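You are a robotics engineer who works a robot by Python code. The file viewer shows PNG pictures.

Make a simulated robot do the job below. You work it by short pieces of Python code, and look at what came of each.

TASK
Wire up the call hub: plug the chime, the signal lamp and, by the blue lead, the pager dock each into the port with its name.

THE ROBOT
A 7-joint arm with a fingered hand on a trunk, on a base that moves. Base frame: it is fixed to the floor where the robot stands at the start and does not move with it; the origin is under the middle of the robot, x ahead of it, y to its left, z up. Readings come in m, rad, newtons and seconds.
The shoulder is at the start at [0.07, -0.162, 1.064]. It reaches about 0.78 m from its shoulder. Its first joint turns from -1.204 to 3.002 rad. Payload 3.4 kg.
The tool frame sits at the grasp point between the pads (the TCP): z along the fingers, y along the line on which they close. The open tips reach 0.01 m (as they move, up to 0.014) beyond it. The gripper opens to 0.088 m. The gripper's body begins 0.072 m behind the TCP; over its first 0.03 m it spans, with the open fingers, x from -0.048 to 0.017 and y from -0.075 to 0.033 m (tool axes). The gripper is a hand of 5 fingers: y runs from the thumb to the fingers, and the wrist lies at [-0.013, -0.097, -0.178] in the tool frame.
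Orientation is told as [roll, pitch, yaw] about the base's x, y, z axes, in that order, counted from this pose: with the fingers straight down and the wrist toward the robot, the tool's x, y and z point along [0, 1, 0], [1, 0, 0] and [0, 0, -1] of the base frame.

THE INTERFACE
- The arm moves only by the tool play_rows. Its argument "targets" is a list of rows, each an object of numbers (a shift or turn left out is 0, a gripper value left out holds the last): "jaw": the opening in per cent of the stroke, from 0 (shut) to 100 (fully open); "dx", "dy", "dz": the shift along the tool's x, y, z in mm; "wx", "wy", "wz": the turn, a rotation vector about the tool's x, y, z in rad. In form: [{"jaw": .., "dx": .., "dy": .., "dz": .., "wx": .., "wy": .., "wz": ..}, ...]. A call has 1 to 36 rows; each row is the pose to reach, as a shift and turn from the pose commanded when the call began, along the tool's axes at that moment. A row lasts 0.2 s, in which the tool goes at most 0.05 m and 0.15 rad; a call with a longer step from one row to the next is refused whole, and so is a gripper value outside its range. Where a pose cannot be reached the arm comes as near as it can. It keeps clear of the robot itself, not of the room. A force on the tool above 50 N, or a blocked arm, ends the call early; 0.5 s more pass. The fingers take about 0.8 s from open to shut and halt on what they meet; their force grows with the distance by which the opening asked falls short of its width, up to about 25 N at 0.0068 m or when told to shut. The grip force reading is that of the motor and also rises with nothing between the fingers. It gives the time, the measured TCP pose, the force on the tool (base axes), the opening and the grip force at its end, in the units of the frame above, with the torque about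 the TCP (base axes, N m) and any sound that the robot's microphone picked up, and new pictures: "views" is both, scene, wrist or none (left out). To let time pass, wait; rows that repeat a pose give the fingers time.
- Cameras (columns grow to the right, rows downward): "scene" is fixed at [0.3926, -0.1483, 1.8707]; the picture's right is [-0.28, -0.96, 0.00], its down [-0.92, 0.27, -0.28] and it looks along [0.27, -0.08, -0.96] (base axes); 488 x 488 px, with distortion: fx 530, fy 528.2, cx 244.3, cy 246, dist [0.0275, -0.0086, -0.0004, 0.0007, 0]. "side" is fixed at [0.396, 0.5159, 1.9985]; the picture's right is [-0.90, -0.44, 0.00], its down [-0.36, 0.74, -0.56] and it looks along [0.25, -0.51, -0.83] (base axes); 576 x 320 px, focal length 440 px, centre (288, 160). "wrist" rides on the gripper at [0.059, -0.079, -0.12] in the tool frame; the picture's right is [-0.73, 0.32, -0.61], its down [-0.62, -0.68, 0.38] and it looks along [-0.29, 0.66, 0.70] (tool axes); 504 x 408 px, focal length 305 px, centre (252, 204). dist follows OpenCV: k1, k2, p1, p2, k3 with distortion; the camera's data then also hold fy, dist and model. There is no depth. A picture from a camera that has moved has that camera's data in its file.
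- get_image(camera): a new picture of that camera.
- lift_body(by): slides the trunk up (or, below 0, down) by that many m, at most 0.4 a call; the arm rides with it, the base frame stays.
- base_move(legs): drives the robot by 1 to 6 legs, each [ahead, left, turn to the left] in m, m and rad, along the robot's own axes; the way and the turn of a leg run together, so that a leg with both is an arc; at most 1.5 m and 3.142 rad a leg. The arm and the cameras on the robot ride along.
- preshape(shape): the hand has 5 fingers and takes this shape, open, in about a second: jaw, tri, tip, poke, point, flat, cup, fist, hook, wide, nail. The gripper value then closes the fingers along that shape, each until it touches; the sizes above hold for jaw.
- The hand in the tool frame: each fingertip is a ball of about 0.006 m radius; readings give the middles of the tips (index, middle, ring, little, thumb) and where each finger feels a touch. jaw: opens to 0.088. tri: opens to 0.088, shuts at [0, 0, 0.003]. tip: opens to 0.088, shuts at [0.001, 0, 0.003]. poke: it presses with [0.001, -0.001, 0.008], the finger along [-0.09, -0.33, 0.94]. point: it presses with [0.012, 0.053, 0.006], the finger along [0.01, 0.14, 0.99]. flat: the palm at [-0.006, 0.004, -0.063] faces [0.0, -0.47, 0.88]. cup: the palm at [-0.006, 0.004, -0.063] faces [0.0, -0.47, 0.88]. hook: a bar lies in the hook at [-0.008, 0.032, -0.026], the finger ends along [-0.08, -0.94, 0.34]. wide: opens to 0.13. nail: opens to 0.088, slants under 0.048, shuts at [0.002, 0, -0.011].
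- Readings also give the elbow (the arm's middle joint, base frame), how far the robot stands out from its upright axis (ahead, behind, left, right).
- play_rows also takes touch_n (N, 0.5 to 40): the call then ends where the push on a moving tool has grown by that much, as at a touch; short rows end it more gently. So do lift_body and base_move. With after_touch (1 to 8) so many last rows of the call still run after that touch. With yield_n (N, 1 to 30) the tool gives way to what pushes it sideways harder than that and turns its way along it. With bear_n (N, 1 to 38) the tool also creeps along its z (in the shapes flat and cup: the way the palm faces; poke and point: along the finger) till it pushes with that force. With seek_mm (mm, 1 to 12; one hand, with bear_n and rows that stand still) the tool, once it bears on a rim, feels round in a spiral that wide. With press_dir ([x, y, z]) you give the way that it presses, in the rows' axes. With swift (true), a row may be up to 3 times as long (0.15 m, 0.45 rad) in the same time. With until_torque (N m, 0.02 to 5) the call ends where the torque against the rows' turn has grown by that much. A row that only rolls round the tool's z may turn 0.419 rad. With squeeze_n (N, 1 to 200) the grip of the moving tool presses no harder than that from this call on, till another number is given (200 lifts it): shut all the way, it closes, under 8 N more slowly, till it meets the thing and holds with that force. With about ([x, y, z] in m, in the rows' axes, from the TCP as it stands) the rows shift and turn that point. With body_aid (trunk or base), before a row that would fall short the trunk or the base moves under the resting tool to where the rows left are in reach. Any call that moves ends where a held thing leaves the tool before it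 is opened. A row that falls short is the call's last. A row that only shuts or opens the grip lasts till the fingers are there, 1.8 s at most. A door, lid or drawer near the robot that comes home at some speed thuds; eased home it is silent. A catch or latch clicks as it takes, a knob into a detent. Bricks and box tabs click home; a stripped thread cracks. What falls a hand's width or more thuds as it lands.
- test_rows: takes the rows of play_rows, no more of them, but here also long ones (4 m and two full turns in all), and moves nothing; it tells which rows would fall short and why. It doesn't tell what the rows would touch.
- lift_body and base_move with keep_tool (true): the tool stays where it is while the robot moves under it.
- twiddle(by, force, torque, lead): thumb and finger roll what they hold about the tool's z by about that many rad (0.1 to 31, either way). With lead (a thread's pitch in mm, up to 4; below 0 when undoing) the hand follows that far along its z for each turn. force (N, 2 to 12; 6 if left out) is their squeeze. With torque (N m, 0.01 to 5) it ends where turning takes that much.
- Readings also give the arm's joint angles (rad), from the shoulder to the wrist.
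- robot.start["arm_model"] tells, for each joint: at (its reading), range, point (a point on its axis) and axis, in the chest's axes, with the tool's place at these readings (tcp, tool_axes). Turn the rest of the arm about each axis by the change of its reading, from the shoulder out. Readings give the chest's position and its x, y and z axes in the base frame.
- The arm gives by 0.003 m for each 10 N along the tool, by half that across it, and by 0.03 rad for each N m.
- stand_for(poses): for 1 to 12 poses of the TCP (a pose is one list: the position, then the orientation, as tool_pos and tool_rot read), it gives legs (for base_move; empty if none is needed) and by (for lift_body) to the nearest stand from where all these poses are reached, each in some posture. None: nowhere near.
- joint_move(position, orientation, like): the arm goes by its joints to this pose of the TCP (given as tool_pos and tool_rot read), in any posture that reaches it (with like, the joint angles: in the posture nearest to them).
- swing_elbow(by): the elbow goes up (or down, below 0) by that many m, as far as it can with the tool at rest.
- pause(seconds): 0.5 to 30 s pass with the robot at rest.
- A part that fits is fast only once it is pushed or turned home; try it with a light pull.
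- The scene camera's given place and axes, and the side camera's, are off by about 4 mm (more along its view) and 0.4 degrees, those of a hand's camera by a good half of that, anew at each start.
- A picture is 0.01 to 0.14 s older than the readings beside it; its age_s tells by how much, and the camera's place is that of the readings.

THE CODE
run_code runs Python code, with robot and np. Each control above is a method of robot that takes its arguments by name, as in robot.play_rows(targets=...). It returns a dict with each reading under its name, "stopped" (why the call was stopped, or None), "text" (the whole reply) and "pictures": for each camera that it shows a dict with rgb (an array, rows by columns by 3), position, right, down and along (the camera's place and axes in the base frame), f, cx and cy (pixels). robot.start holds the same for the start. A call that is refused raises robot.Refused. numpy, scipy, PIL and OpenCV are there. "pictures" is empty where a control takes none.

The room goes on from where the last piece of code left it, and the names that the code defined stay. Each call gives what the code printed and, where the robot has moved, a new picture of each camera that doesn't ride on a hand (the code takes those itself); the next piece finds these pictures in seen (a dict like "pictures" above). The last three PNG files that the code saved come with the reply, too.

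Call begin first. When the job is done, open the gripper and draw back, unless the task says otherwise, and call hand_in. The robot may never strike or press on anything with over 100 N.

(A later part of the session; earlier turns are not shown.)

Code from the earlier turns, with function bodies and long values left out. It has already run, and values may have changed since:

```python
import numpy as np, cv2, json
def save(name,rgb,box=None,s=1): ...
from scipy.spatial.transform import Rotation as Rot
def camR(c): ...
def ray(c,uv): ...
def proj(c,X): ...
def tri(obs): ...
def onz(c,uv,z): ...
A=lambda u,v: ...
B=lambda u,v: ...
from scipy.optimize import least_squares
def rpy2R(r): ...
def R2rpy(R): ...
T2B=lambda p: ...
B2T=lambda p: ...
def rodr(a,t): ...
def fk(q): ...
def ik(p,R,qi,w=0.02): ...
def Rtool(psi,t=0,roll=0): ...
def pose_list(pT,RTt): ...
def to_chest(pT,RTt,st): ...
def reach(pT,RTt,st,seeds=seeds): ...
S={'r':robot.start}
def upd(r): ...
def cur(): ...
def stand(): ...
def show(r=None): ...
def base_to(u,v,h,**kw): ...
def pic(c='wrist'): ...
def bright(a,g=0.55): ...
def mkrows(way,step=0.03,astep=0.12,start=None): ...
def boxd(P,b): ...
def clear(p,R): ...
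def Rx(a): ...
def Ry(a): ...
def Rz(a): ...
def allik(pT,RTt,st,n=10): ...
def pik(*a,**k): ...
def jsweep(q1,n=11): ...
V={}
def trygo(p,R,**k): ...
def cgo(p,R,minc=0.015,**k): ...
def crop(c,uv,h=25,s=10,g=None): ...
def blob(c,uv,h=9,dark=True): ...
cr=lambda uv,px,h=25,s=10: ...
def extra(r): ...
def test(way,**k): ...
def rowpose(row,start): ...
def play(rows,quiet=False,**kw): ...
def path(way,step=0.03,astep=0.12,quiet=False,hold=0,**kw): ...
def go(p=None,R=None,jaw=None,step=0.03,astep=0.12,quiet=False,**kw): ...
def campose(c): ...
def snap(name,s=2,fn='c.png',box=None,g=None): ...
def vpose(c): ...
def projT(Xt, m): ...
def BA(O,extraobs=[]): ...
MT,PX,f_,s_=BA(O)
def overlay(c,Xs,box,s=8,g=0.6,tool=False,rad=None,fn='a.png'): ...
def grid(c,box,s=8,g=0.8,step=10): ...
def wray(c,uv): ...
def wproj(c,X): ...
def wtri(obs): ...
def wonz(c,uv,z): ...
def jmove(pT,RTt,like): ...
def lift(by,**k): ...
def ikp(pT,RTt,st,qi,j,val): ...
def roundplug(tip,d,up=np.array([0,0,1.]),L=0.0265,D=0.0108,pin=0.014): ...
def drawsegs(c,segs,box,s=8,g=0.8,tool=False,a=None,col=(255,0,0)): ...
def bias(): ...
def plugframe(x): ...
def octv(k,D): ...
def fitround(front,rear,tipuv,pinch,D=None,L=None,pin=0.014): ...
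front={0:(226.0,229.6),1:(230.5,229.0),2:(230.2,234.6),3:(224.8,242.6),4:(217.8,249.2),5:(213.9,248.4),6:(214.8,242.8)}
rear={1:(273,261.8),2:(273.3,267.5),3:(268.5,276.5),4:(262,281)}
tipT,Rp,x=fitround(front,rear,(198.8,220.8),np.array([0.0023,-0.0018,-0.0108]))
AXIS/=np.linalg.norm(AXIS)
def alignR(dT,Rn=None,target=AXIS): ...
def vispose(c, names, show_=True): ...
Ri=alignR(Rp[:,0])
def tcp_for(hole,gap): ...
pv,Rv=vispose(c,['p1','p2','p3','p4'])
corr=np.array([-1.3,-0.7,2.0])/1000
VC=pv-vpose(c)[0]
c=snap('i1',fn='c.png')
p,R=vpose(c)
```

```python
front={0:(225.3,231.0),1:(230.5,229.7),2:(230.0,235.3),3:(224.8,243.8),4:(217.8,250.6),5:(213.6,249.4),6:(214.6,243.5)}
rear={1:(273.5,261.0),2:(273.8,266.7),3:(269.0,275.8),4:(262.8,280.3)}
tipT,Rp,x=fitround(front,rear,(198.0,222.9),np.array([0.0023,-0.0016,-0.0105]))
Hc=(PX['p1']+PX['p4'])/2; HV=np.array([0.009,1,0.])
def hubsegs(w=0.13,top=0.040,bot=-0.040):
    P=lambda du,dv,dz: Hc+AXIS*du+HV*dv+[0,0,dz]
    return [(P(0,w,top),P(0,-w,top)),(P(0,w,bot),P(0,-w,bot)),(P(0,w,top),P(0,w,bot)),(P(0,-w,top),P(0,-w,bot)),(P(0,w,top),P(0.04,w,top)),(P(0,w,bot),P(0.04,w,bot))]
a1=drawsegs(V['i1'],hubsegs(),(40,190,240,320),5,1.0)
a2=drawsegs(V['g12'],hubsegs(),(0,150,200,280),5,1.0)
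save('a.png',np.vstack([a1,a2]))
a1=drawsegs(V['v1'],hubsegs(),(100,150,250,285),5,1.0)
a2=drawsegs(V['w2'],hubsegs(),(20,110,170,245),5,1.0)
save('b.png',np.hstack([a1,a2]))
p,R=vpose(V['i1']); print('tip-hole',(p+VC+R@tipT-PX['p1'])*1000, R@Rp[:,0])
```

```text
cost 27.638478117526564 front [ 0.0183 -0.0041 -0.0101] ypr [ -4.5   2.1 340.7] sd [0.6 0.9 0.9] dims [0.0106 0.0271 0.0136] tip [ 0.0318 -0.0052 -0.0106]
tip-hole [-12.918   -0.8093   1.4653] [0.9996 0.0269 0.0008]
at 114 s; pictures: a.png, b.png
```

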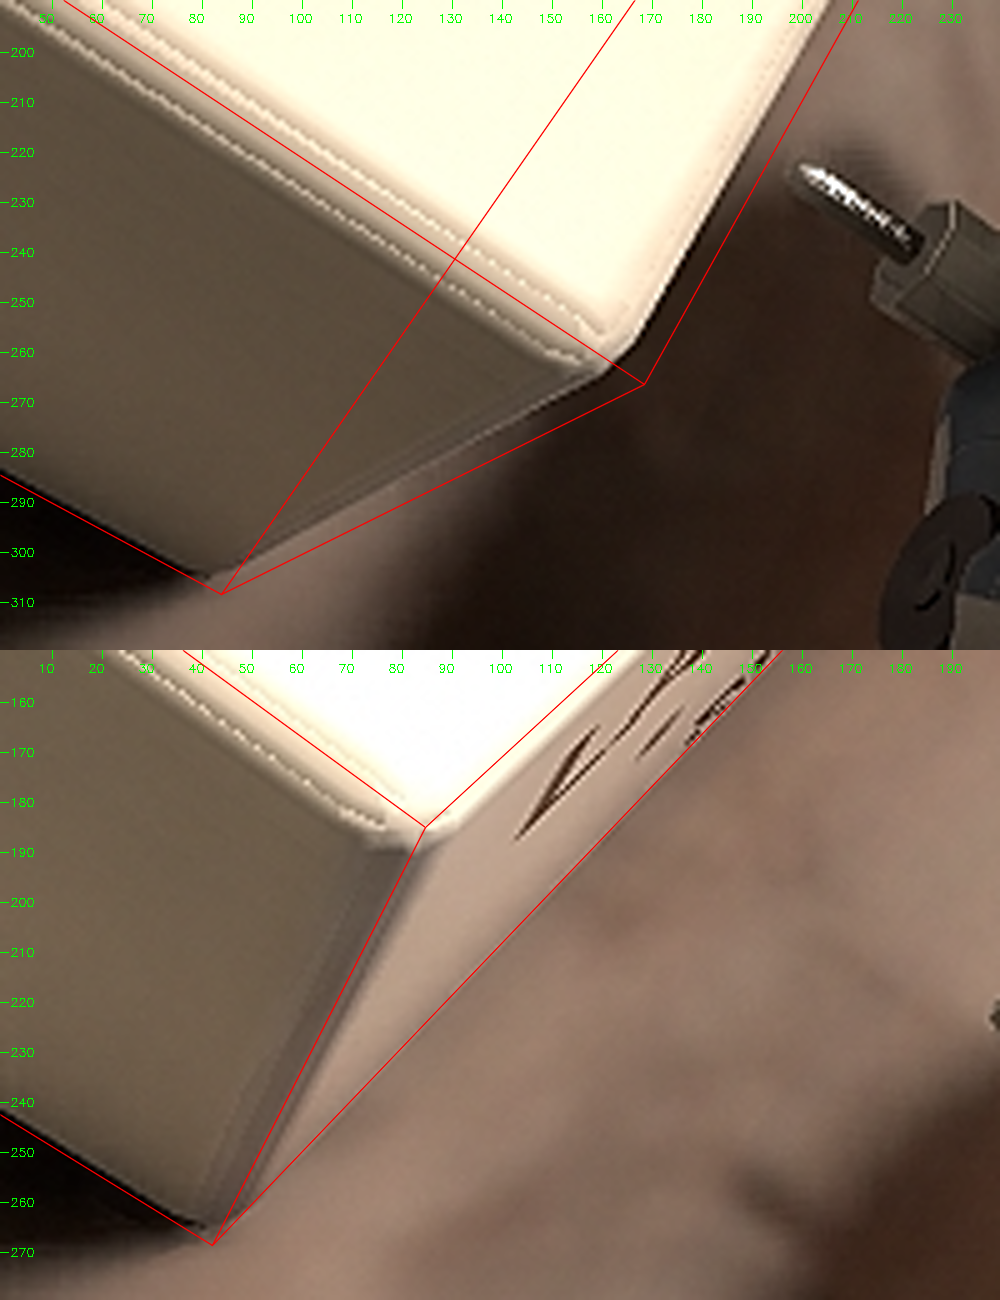

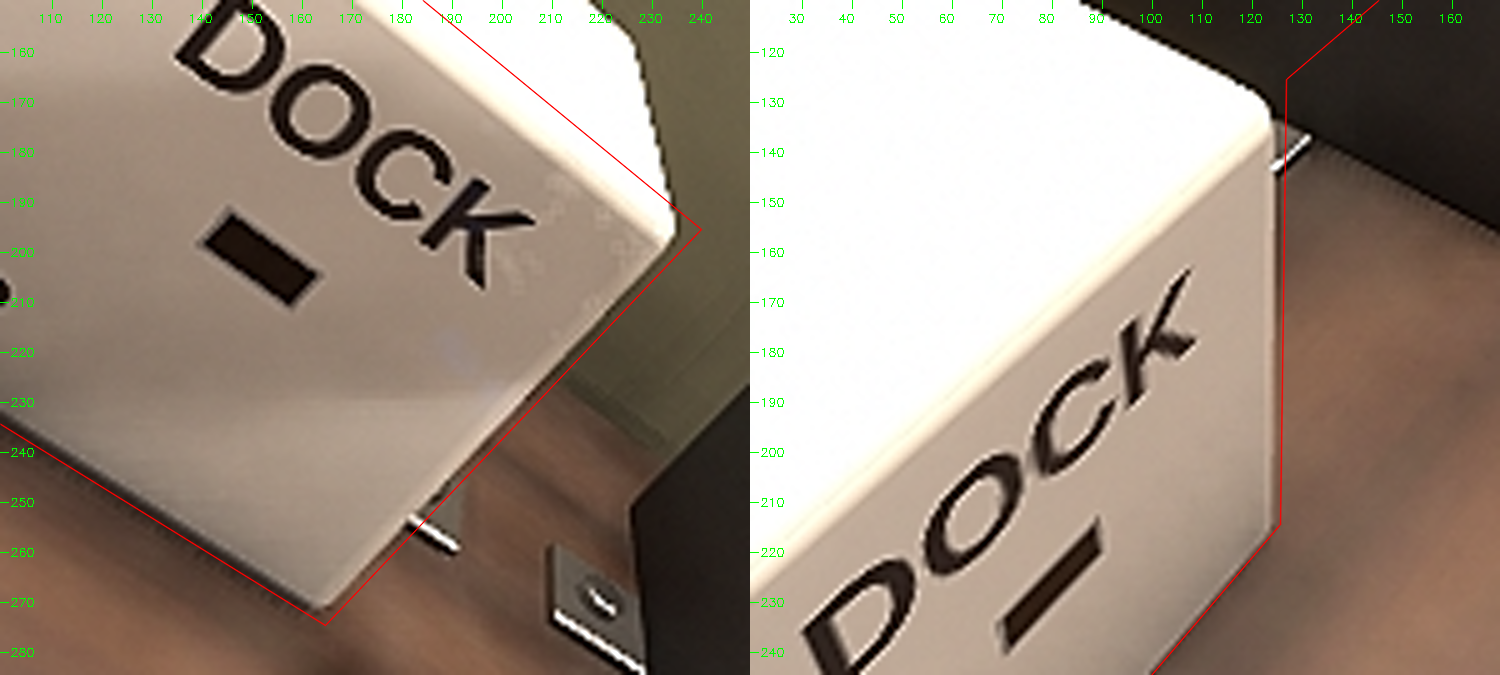

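```python
def now():
    c=pic(); c['p'],c['R']=cur(); p,R=vpose(c); return p+VC,R,c
def tiperr(hole):
    p,R,c=now(); e=p+R@tipT-hole; return np.array([e@AXIS,e@HV,e[2]])
def creep(hole,gaps,gain=0.8,**k):
    for gp in gaps:
        e=tiperr(hole); d=AXIS*(-gp-e[0])-gain*(HV*e[1]+np.array([0,0,e[2]]))
        rows=mkrows([(S['cmd'][0]+d,None)],step=0.002,start=S['cmd']); rows+=[dict(rows[-1])]*3
        r=upd(robot.play_rows(targets=rows,**k))
        S['cmd']=rowpose(rows[-1],S['cmd']) if not r['stopped'] else cur()
        r2=upd(robot.pause(seconds=0.6)); F=B2T(r2['mean force'])
        print('gap',gp,'err',(tiperr(hole)*1000).round(1),'F',F.round(2),'open',r2['opening'],r2['grip_force'],r2.get('touch'),[l for l in extra(r) if not l.startswith(('touch','mean'))])
        if r['stopped'] or abs(F[0])>1.2: break
creep(PX['p1'],[0.009,0.006,0.003,0.001,-0.001,-0.003])
c=snap('i2',fn='a.png',box=(170,190,310,300),s=8,g=0.6)
```

```text
gap 0.009 err [-8.3  0.9 -0.2] F [-0.46 -0.34 -0.03] open 0.006 6.9 [[0.0038, 0.0035, -0.0098], None, None, None, [0.0018, -0.0083, -0.0096]] []
gap 0.006 err [-5.9 -0.5  0.1] F [-0.22 -0.26 -0.36] open 0.006 7.0 [[0.0032, 0.0046, -0.0105], None, None, None, [0.0022, -0.0085, -0.0094]] []
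gap 0.003 err [-3.4  0.7 -0.1] F [-0.   -0.12 -0.02] open 0.006 6.9 [[0.0028, 0.0036, -0.0102], None, None, None, [0.0024, -0.0076, -0.0105]] []
gap 0.001 err [-1.9 -0.8  0.4] F [-0.53 -0.26  0.08] open 0.006 6.8 [[0.003, 0.004, -0.0102], None, None, None, [0.0017, -0.0082, -0.0101]] []
gap -0.001 err [0.8 0.4 0.8] F [-2.59 -0.19 -0.1 ] open 0.0059 6.9 [[0.0029, 0.0044, -0.0101], None, None, None, [0.002, -0.0081, -0.0101]] []
i2 meas-cmd [0.2 0.3 0.2] cam-cmd [ 1.1 -1.2 -0.2] rot meas [-2.6 -5.3  1.8] rot cam [-3.7 -5.   0.8]
at 123 s; pictures: scene, side, a.png
```

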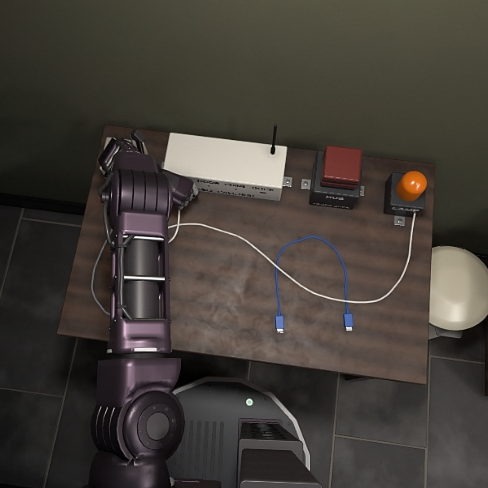

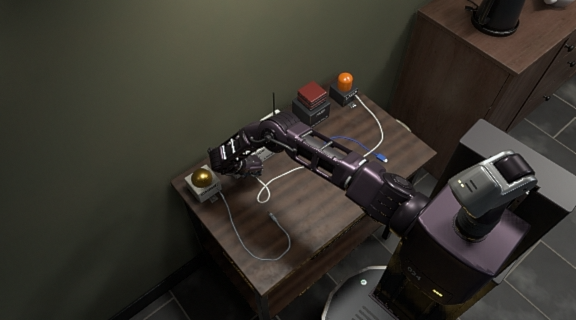

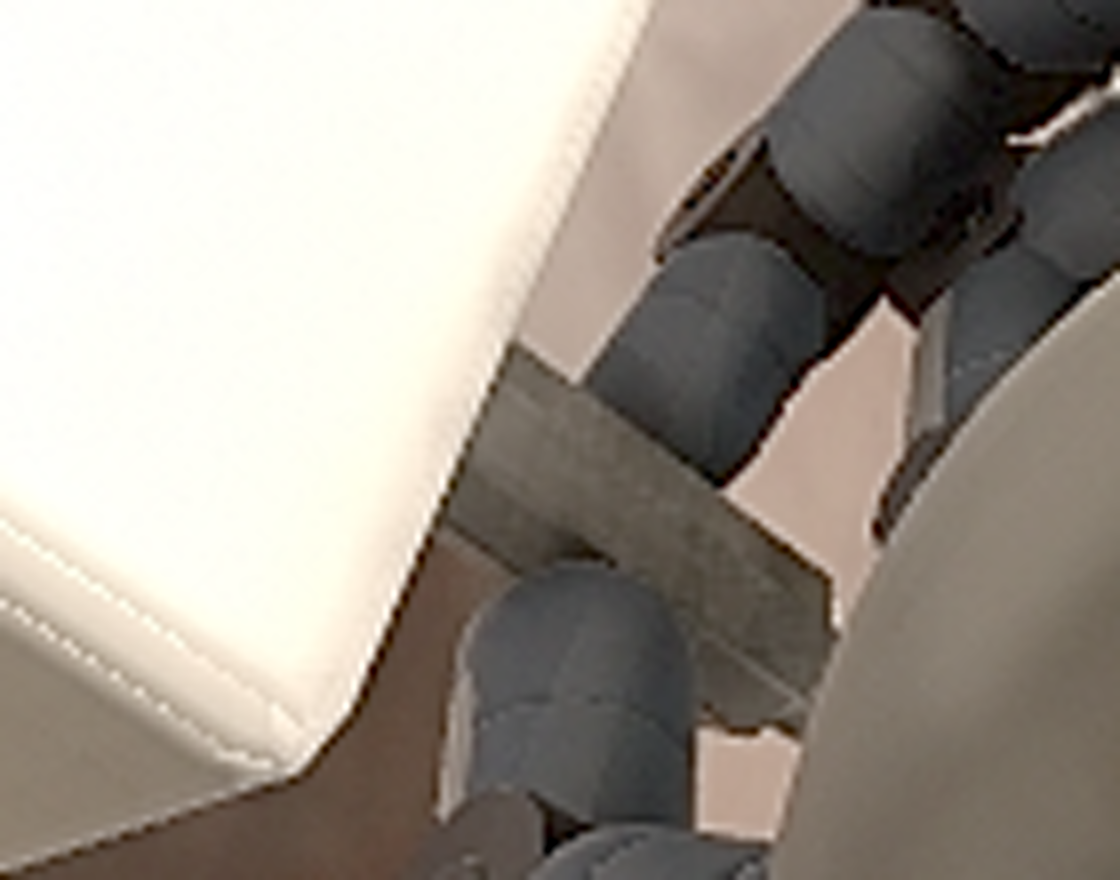

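```python
def step_to(hole,gap,off=(0,0),gain=1.0,hold=2,**k):
    e=tiperr(hole); d=AXIS*(-gap-e[0])-gain*(HV*(e[1]-off[0])+np.array([0,0,e[2]-off[1]]))
    rows=mkrows([(S['cmd'][0]+d,None)],step=0.002,start=S['cmd']); rows+=[dict(rows[-1])]*hold
    r=upd(robot.play_rows(targets=rows,**k)); S['cmd']=rowpose(rows[-1],S['cmd']) if not r['stopped'] else cur()
    return r
def force(t=0.6): return B2T(upd(robot.pause(seconds=t))['mean force'])
def probe(hole,off,depth=0.0012):
    step_to(hole,0.002,off,gain=0)
    step_to(hole,0.002,off,gain=0.9); step_to(hole,0.001,off,gain=0.7)
    step_to(hole,-depth,off,gain=0.3); F=force()
    print('off',np.array(off)*1000,'err',(tiperr(hole)*1000).round(1),'F',F.round(2),S['r']['opening'])
    return F
for off in [(-0.0009,-0.0013),(0.0012,0.0018),(-0.0018,-0.0026)]:
    F=probe(PX['p1'],off)
    if F[0]>-1.0: break
c=snap('i3',fn='a.png',box=(170,190,310,300),s=8,g=0.6)
```

```text
off [-0.9 -1.3] err [ 0.6 -0.2 -1. ] F [-4.13 -0.55  0.08] 0.0059
off [1.2 1.8] err [0.4 2.6 1.5] F [-0.04 -0.45 -0.02] 0.0059
i3 meas-cmd [ 1.5  1.4 -2.1] cam-cmd [ 1.8 -0.5 -1.7] rot meas [-3.6 -6.3  1.8] rot cam [-3.8 -4.3  1.3]
at 131 s; pictures: scene, side, a.png
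```

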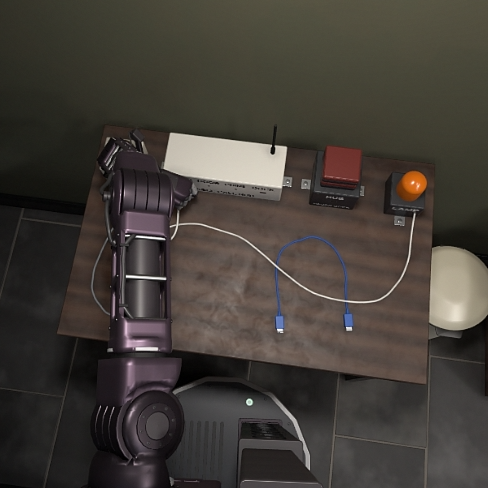

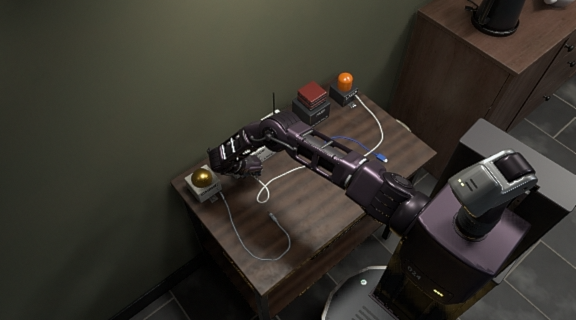

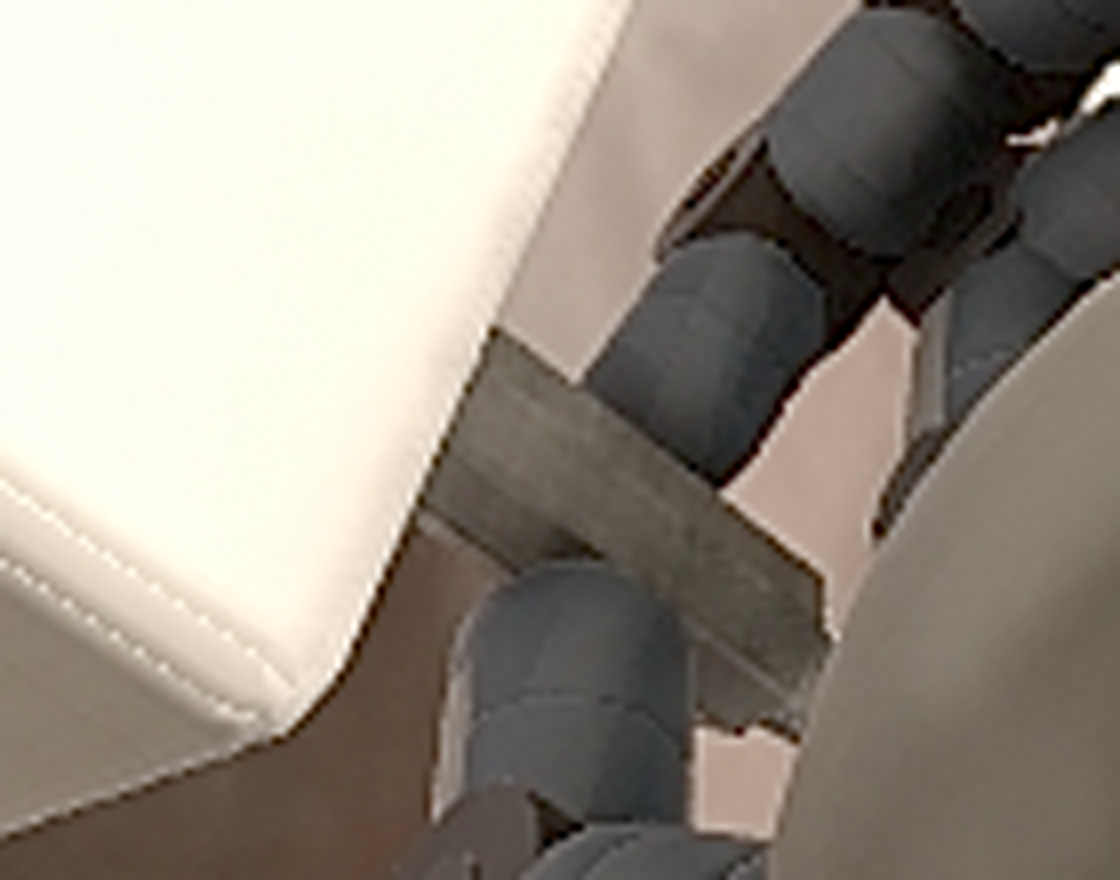

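```python
def advance(hole,depths,off,fmax=4,gain=0.4):
    for dp in depths:
        r=step_to(hole,-dp,off,gain=gain); ex=[l for l in extra(r) if not l.startswith(('touch','mean'))]
        F=force(); ex+=[l for l in extra(S['r']) if not l.startswith(('touch','mean'))]
        print('depth',dp,'err',(tiperr(hole)*1000).round(1),'F',F.round(2),S['r']['opening'],S['r']['grip_force'],ex)
        if abs(F[0])>fmax or r['stopped']: break
advance(PX['p1'],[0.002,0.004,0.006,0.008,0.010],(0.002,0.0017))
c=snap('i4',fn='a.png',box=(170,190,310,300),s=8,g=0.6)
```

```text
depth 0.002 err [1.5 1.  1.5] F [-0.17 -0.17 -0.19] 0.0059 6.7 []
depth 0.004 err [4.4 2.4 2.2] F [-1.86 -0.12  0.04] 0.0059 6.9 []
depth 0.006 err [4.4 1.9 1.8] F [-2.92  0.07  0.28] 0.0059 6.8 []
depth 0.008 err [8.  2.3 1.3] F [-4.11 -0.22  0.1 ] 0.006 6.5 []
i4 meas-cmd [-0.6  0.8 -2. ] cam-cmd [ 0.6 -0.2 -1.9] rot meas [-3.5 -3.3 -2.2] rot cam [-4.9 -4.5 -1.8]
at 138 s; pictures: scene, side, a.png
```

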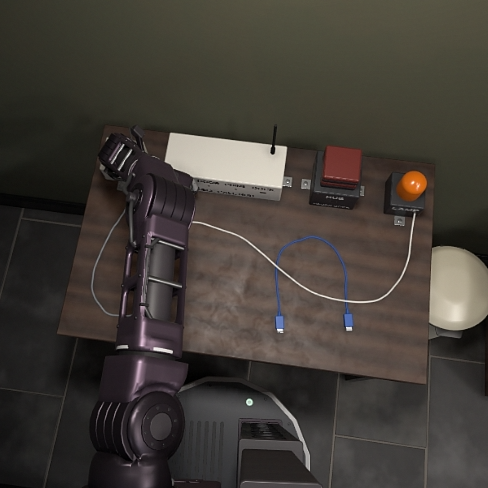

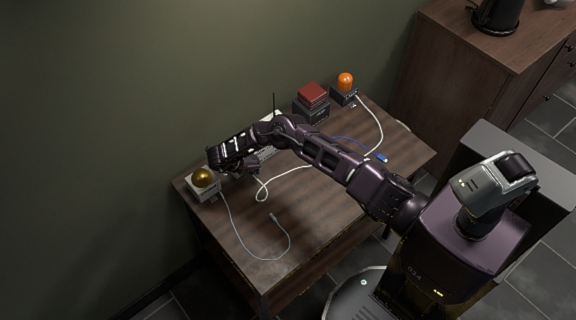

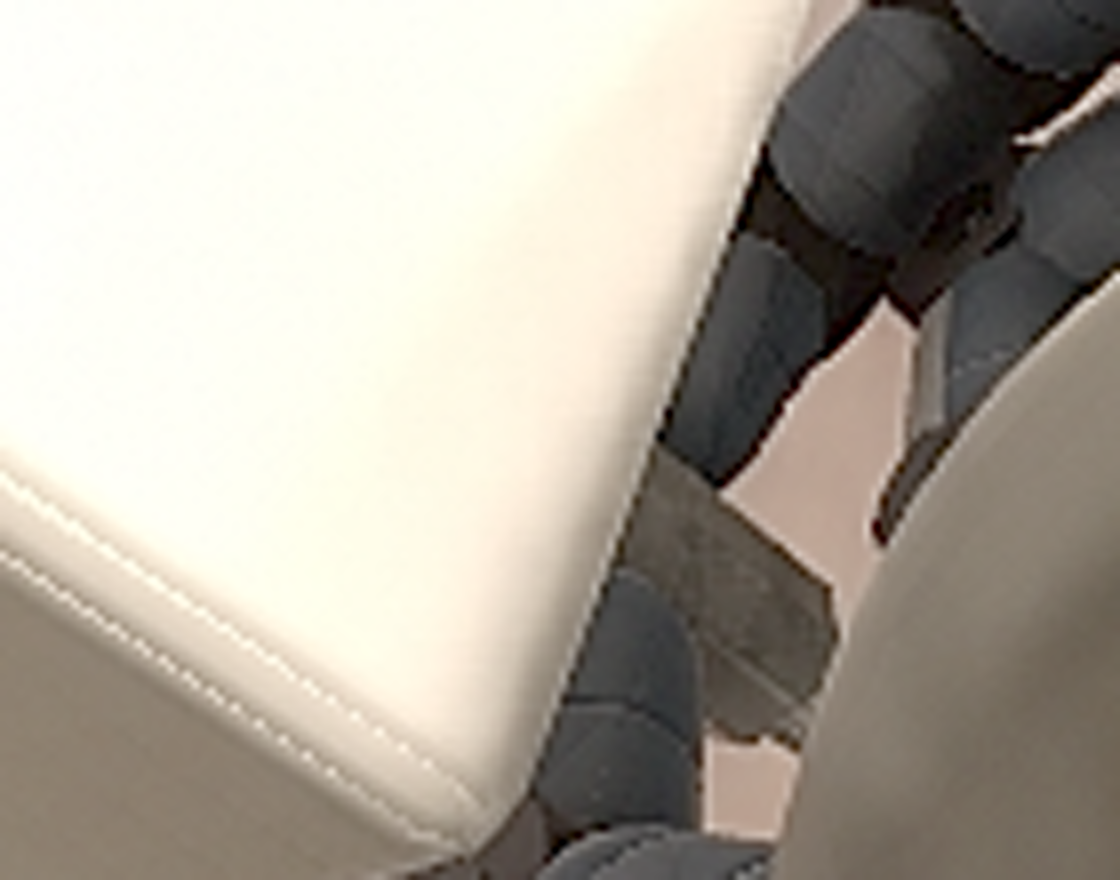

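```python
play([dict(jaw=0)]*2,squeeze_n=13)
advance(PX['p1'],[0.010,0.012,0.0135,0.015],(0.002,0.0017),fmax=9)
c=snap('i5',fn='a.png',box=(170,190,310,300),s=8,g=0.6); print(c['r']['text'])
```

```text
t 138.6 stop None pT [0.8292 0.2195 0.7715] x [ 0.998 -0.055 -0.037] z [-0.037 -0.002 -0.999] F [-3.1  0.5  1. ] open 0.0058 grip 12.9
  >> ['mean force: [-3.51, 1.04, 0.21]', 'touch: [[0.0016, 0.0046, -0.0091], -, -, -, [0.0009, -0.0079, -0.0109]]']
depth 0.01 err [9.2 2.1 2.5] F [-3.15  0.14  0.1 ] 0.0058 13.3 []
depth 0.012 err [11.2  1.9  1.8] F [-6.75 -0.35  0.33] 0.0058 12.9 []
depth 0.0135 err [12.8  2.   2.3] F [-9.74 -0.2   0.28] 0.0054 13.5 []
i5 meas-cmd [-2.3  0.8 -1. ] cam-cmd [-0.4 -1.  -0.5] rot meas [-2.4 -2.3 -0.2] rot cam [-5.4 -1.3  0.9]
t: 143.4
tool_pos: [0.8507, -0.1324, 0.7727]
tool_rot: [-0.038, -0.003, -2.037]
contact_force: [-9.0, 3.6, 0.1]
mean force: [-9.09, 3.82, 0.64]
moment: [-0.04, -0.1, 0.04]
opening: 0.0056
grip_force: 13.1
shape: nail
fingertips: [[0.0028, 0.0079, -0.0097], [-0.0072, -0.0011, -0.0484], [-0.0209, -0.0033, -0.0543], [-0.0308, -0.004, -0.0585], [0.0011, -0.0109, -0.0107]]
touch: [[0.0025, 0.0038, -0.0093], -, -, -, [0.0013, -0.0069, -0.0114]]
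joint angles: [-0.581, 1.496, -0.326, 0.941, -1.379, 1.381, -0.555]
elbow: [0.6901, -0.0949, 1.1148]
trunk travel left (down, up): [-0.642, 0.298]
robot x, y, heading: [0.2199, -0.0199, 1.248]
stands out: [0.261, 0.261, 0.261, 0.731]
chest position: [0.2227, -0.0189, 1.1562]
chest axes: [[0.316, 0.9488, 0.0002], [-0.9488, 0.316, 0.0011], [0.001, -0.0006, 1.0]]
stops so far: 1
at 143 s; pictures: scene, side, a.png
```

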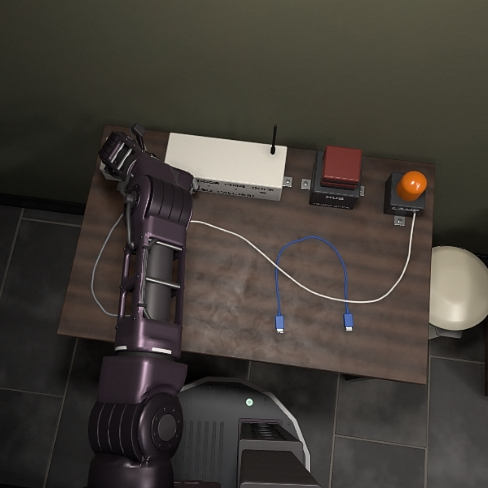

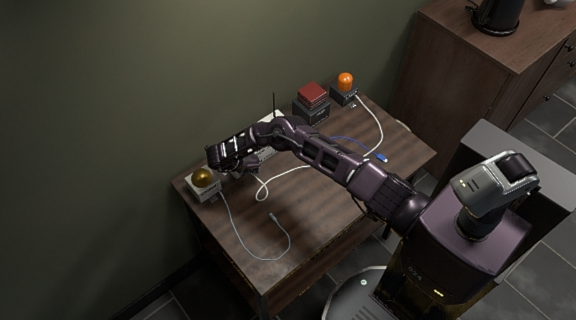

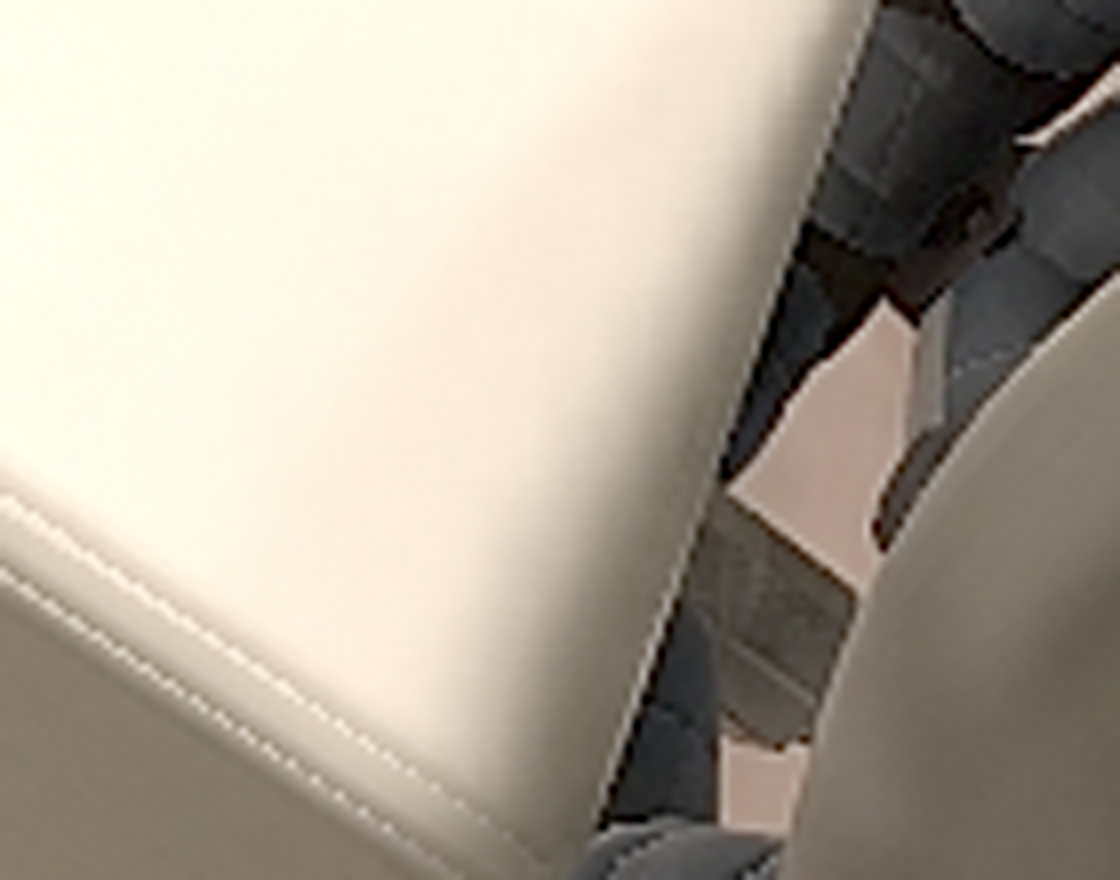

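```python
play([dict(jaw=0)]*2,squeeze_n=18)
advance(PX['p1'],[0.014,0.015,0.016,0.017],(0.002,0.0017),fmax=14)
c=snap('i6',fn='a.png',box=(170,190,310,300),s=8,g=0.6); print(c['r']['fingertips'],extra(c['r']))
```

```text
t 143.9 stop None pT [0.8322 0.2207 0.7727] x [ 0.998 -0.053 -0.038] z [-0.038 -0.001 -0.999] F [-9.5 -0.  -0.2] open 0.0051 grip 17.8
  >> ['mean force: [-9.06, 4.2, 0.35]', 'touch: [[0.0018, 0.0038, -0.0092], -, -, -, [0.0012, -0.0069, -0.0111]]']
depth 0.014 err [13.1  2.   1.9] F [-11.62   0.03   0.76] 0.0056 18.3 []
depth 0.015 err [15.6  2.2  1.7] F [-9.15  0.51  1.45] 0.0056 18.0 ['heard: snap']
depth 0.016 err [15.6  2.2  1.7] F [-8.34  0.5   1.56] 0.0056 17.4 []
depth 0.017 err [16.4  2.1  1.6] F [-10.42   0.25   1.66] 0.0056 18.0 []
i6 meas-cmd [-3.3  0.1 -0.8] cam-cmd [-2.2  0.2 -1.5] rot meas [-2.4 -2.3 -1.2] rot cam [-4.9 -1.7  2. ]
[[0.0027, 0.008, -0.0096], [-0.0072, -0.0011, -0.0484], [-0.0209, -0.0033, -0.0543], [-0.0308, -0.004, -0.0585], [0.0016, -0.0109, -0.011]] ['mean force: [-9.71, 4.37, 1.62]', 'touch: [[0.0024, 0.0047, -0.0093], -, -, -, [0.0015, -0.0063, -0.0111]]']
at 150 s; pictures: scene, side, a.png
```

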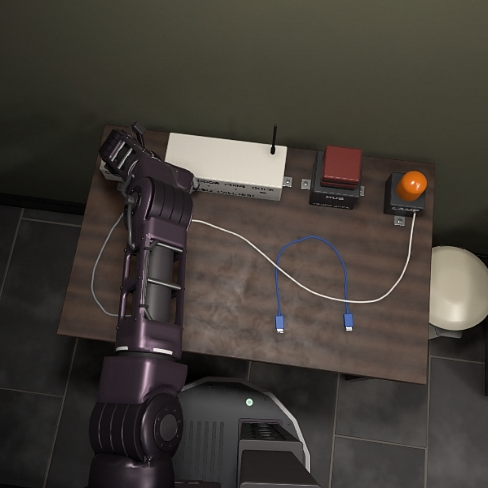

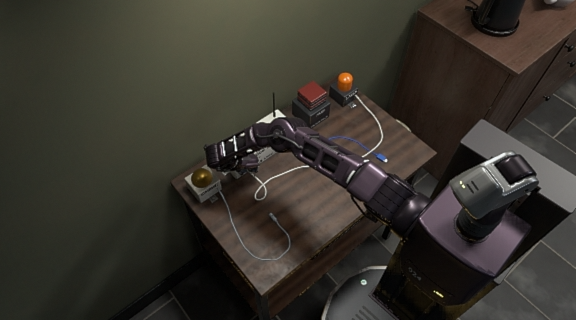

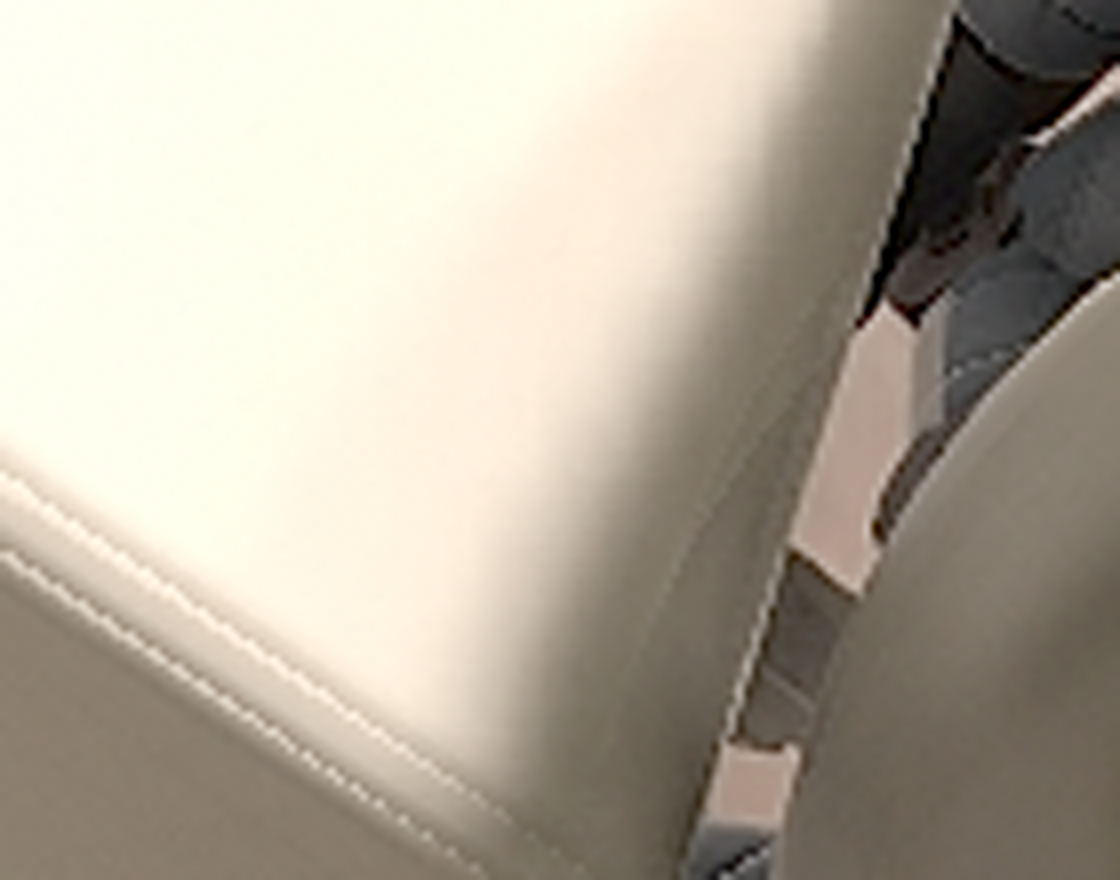

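```python
advance(PX['p1'],[0.0178],(0.002,0.0017),fmax=16)
def relax(target=0.0,n=6):
    for i in range(n):
        F=force(); fa=F@AXIS
        print('  F',F.round(2),(tiperr(HOLE)*1000).round(1))
        if abs(fa-target)<0.9: break
        go(S['cmd'][0]+AXIS*np.clip((fa-target)/3500,-0.002,0.002),hold=2,quiet=True)
HOLE=PX['p1']
relax(2.0)
relax(0.0)
play([dict(jaw=24)]*3)
p=S['cmd'][0]
path([(p+[-0.004,0,0.022],None),(p+[-0.04,0,0.04],None)],step=0.006)
go([0.77,0.20,0.83],Rtool(0,20))
c=snap('k1',fn='c.png')
```

```text
depth 0.0178 err [17.4  2.6  1.5] F [-14.62  -0.33   1.04] 0.0056 17.8 []
  F [-14.36  -0.31   1.33] [17.4  2.4  2. ]
  >> ['mean force: [-7.51, 3.64, 1.76]', 'touch: [[0.0019, 0.0034, -0.0088], -, -, -, [0.0025, -0.0069, -0.0109]]']
  F [-8.21  0.66  1.11] [17.2  2.2  1.8]
  >> ['mean force: [-4.79, 2.62, 0.64]', 'touch: [[0.0018, 0.0041, -0.009], -, -, -, [0.0018, -0.0068, -0.0113]]']
  F [-4.79  0.71  0.82] [16.4  3.   2.5]
  >> ['mean force: [0.55, 2.13, 0.94]', 'touch: [[0.0007, 0.004, -0.0076], -, -, -, [0.0027, -0.0073, -0.0113]]']
  F [-0.03  1.82  0.77] [15.2  1.8  2.6]
  >> ['mean force: [0.8, 1.72, 1.15]', 'touch: [[0.0008, 0.0031, -0.0076], -, -, -, [0.0025, -0.0083, -0.0099]]']
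  F [-0.52  2.    1.14] [15.1  1.9  2.6]
  >> ['mean force: [0.57, 1.92, 1.1]', 'touch: [[0.0009, 0.0028, -0.0085], -, -, -, [0.0035, -0.0075, -0.0106]]']
  F [-0.28  1.54  0.96] [15.1  1.9  2.6]
  >> ['mean force: [2.62, -0.11, 0.83]', 'touch: [[0.0013, 0.0026, -0.0076], -, -, -, [0.0034, -0.0085, -0.0104]]']
  F [2.61 1.11 1.19] [14.3  2.8  1.9]
  >> ['mean force: [2.14, 1.16, 0.97]', 'touch: [[0.0013, 0.0033, -0.0074], -, -, -, [0.0028, -0.0086, -0.0102]]']
  F [1.55 2.24 0.87] [14.4  2.6  1.8]
  >> ['mean force: [2.29, 1.3, 1.02]', 'touch: [[0.001, 0.0028, -0.008], -, -, -, [0.0032, -0.0085, -0.0096]]']
  F [1.48 2.27 0.89] [14.4  2.6  1.8]
  >> ['mean force: [1.98, 0.9, 0.59]', 'touch: [[0.0017, 0.0037, -0.0075], -, -, -, [0.0026, -0.0072, -0.0111]]']
  F [1.8  1.61 0.58] [14.8  2.1  1.6]
  >> ['mean force: [0.11, 1.25, 0.43]', 'touch: [[0.0012, 0.0027, -0.0081], -, -, -, [0.0024, -0.0078, -0.0107]]']
  F [-1.05  1.42  0.23] [15.8  1.3  1. ]
  >> ['mean force: [-0.65, 2.0, 0.27]', 'touch: [[0.0016, 0.0031, -0.0077], -, -, -, [0.0014, -0.0089, -0.0118]]']
  F [-2.01  1.28  0.45] [15.9  1.3  1. ]
  >> ['mean force: [0.43, 0.68, -0.13]', 'touch: [[0.0012, 0.0027, -0.0082], -, -, -, [0.0019, -0.0075, -0.0104]]']
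t 168.6 stop None pT [0.8361 0.2196 0.7728] x [ 0.998 -0.054 -0.036] z [-0.036 -0.002 -0.999] F [-0.5 -0.3  0. ] open 0.0214 grip 0.1
  >> ['mean force: [0.28, -0.19, -0.08]']
t 171.8 stop None pT [0.7939 0.2195 0.8123] x [ 0.998 -0.054 -0.036] z [-0.036 -0.002 -0.999] F [0.5 0.3 0.3] open 0.0213 grip 0.1
t 173.1 stop None pT [0.7698 0.2002 0.8288] x [0.938 0.003 0.347] z [ 0.347 -0.006 -0.938] F [-0.1 -0.3 -0.4] open 0.0213 grip 0.1
k1 meas-cmd [-0.1  0.4 -1.1] cam-cmd [ 0.8  0.4 -1.2] rot meas [-9.  -2.9  0.5] rot cam [-8.3 -1.9 -2.9]
at 174 s; pictures: scene, side, c.png
```

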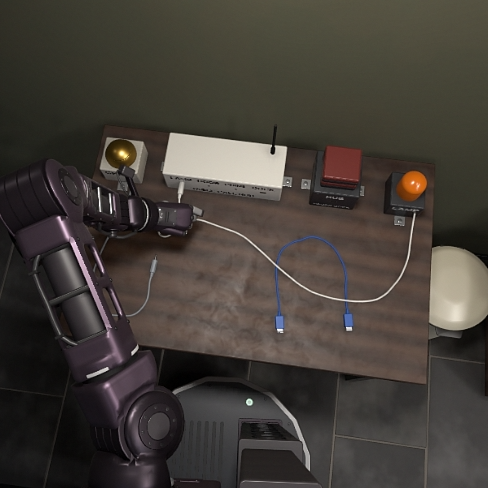

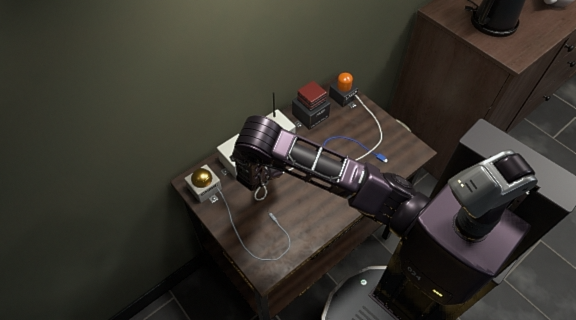

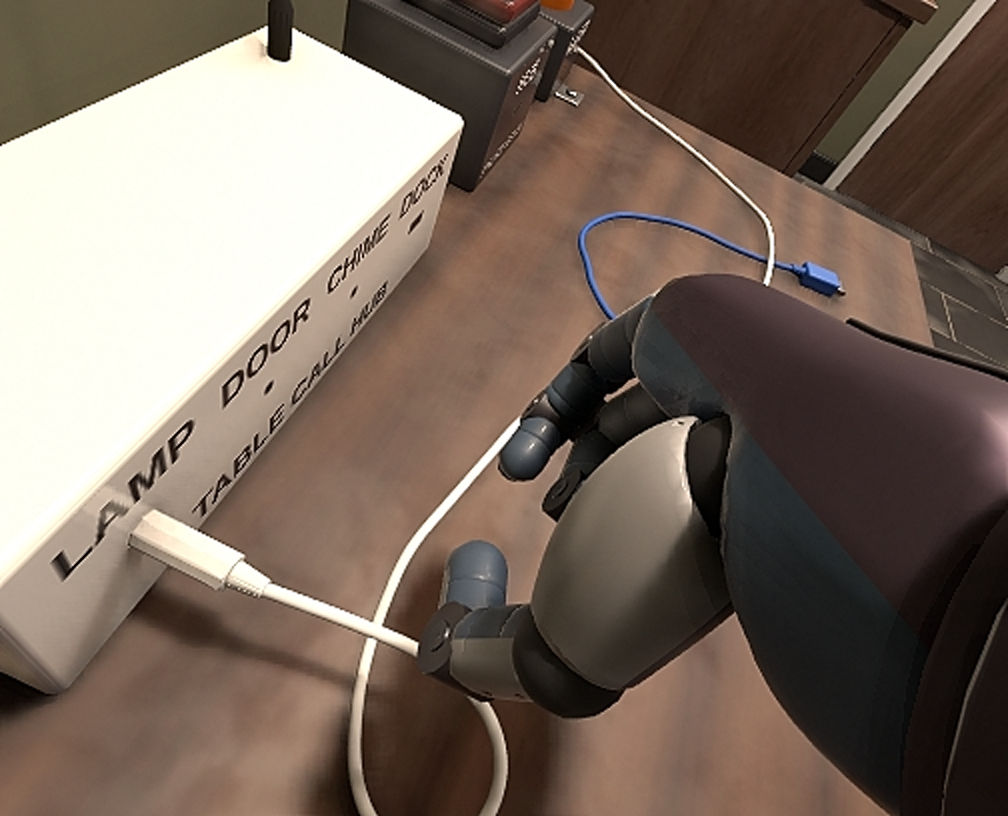

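```python
pv,Rv=vispose(V['k1'],['p2','p3','p4'])
save('a.png',drawsegs(V['k1'],roundplug(PX['p1']+AXIS*0.014,AXIS,L=0.027,D=0.0106),(45,240,155,310),10,1.3))
print(test([([0.70,0.24,0.83],Rtool(-10)),([0.675,0.25,0.79],None),([0.675,0.25,0.735],None)]))
if cgo([0.69,0.24,0.83],Rtool(-10)) and cgo([0.67,0.245,0.79],Rtool(-10)):
    c=snap('c0',fn='c.png'); print(c['r']['joint angles'])
```

```text
[('p2', array([0.3, 0.3])), ('p3', array([0.4, 0.4])), ('p4', array([0.5, 0.2]))] corr [-0.4  0.2  0.1 -0.   0.  -0.4] cost 0.7
every row is in reach
fingertips at the last pose, as now bent (base frame): [[0.712, -0.057, 0.743], [0.715, -0.036, 0.773], [0.705, -0.026, 0.78], [0.698, -0.02, 0.785], [0.73, -0.029, 0.744]]
t 175.4 stop None pT [0.6904 0.2405 0.828 ] x [ 0.985 -0.172  0.009] z [ 0.008 -0.005 -1.   ] F [0.5 0.1 0.5] open 0.0213 grip 0.1
t 177.1 stop None pT [0.6685 0.245  0.7883] x [ 0.985 -0.171  0.01 ] z [ 0.009 -0.005 -1.   ] F [-1.4 -0.3 -0.1] open 0.0213 grip 0.1
c0 meas-cmd [-1.3 -0.5 -1.7] cam-cmd [ 1.  -0.8 -2.5] rot meas [-4.5 -8.3  2. ] rot cam [-3.5 -5.6  3.3]
[-0.724, 1.97, -0.583, 1.784, -1.031, 0.876, 0.073]
at 178 s; pictures: scene, side, a.png, c.png
```

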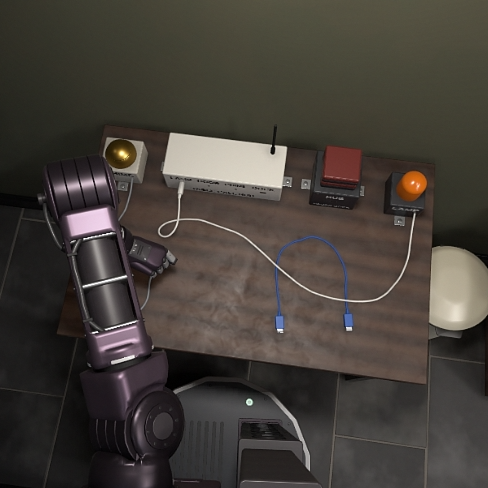

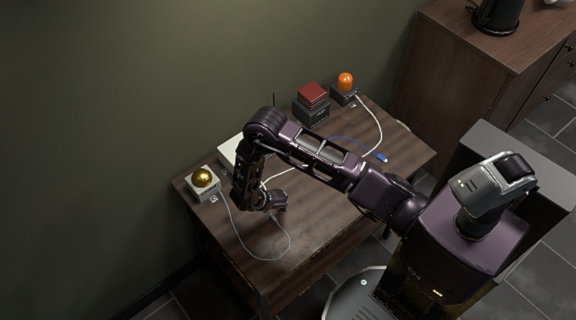

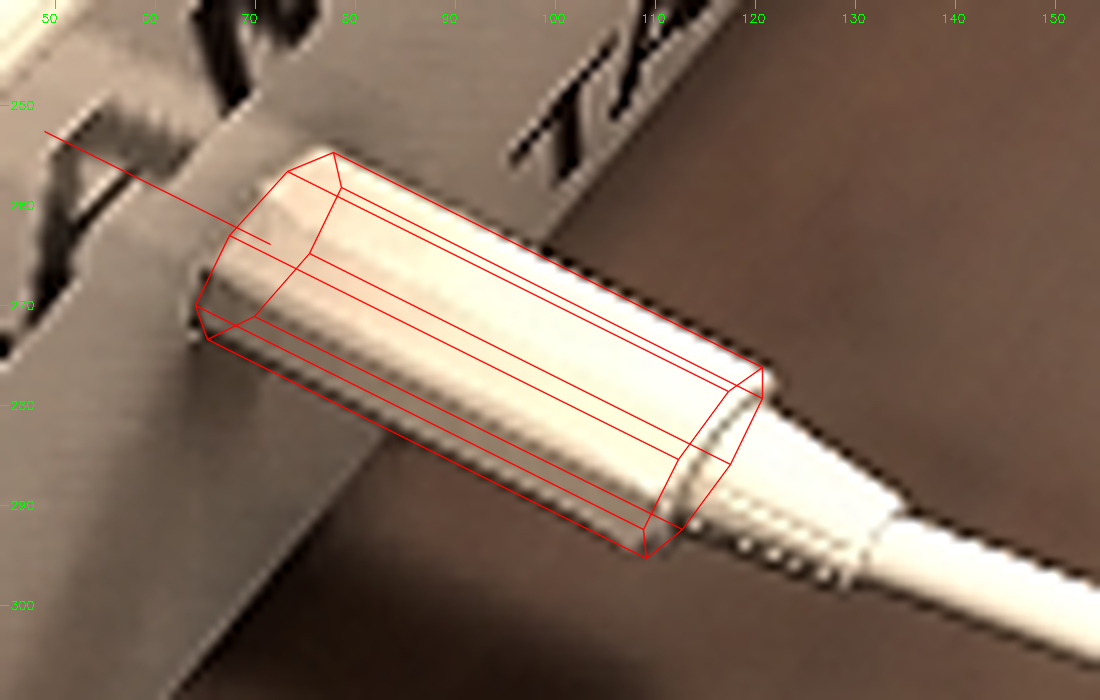

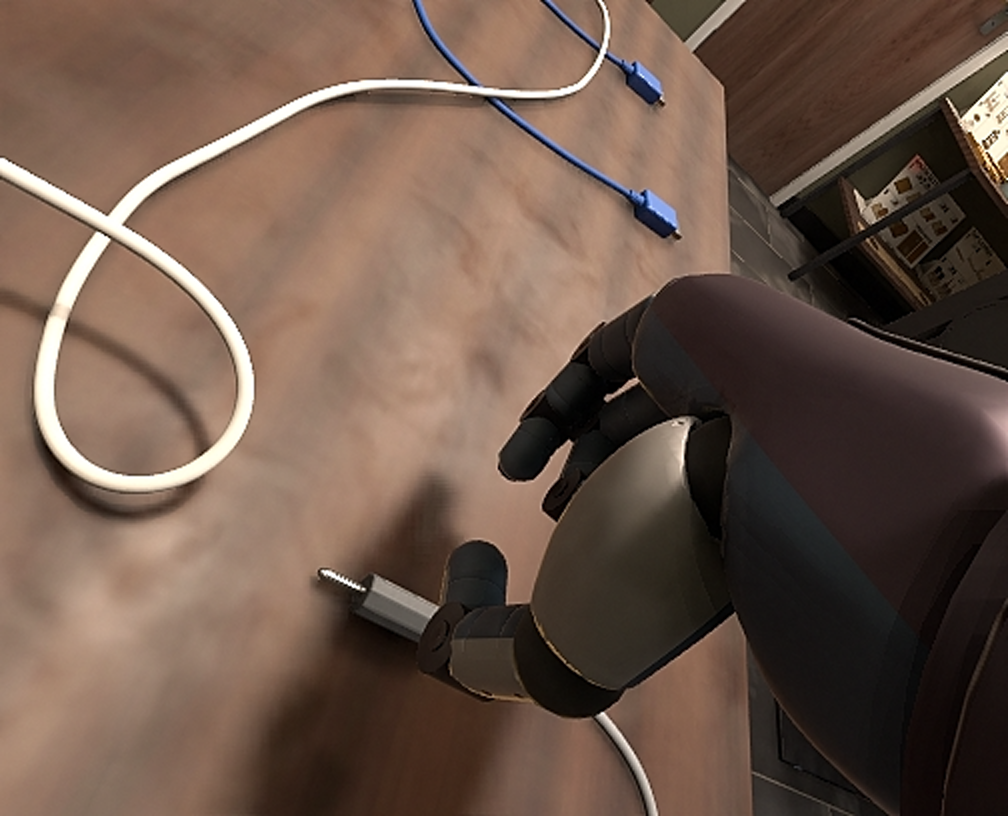

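```python
cgo([0.655,0.256,0.775],Rtool(-5))
c=snap('c1',fn=None)
save('a.png',grid(c,(120,200,240,300),10,0.6))
```

```text
t 178.3 stop None pT [0.6544 0.2548 0.7726] x [ 0.996 -0.092  0.008] z [ 0.008 -0.005 -1.   ] F [ 0.2  0.4 -0.5] open 0.0213 grip 0.1
c1 meas-cmd [-0.5 -1.3 -2.2] cam-cmd [-0.1 -1.4 -3.8] rot meas [-1.5 -5.9 -7.3] rot cam [-2.6 -3.  -5.1]
at 179 s; pictures: scene, side, a.png
```

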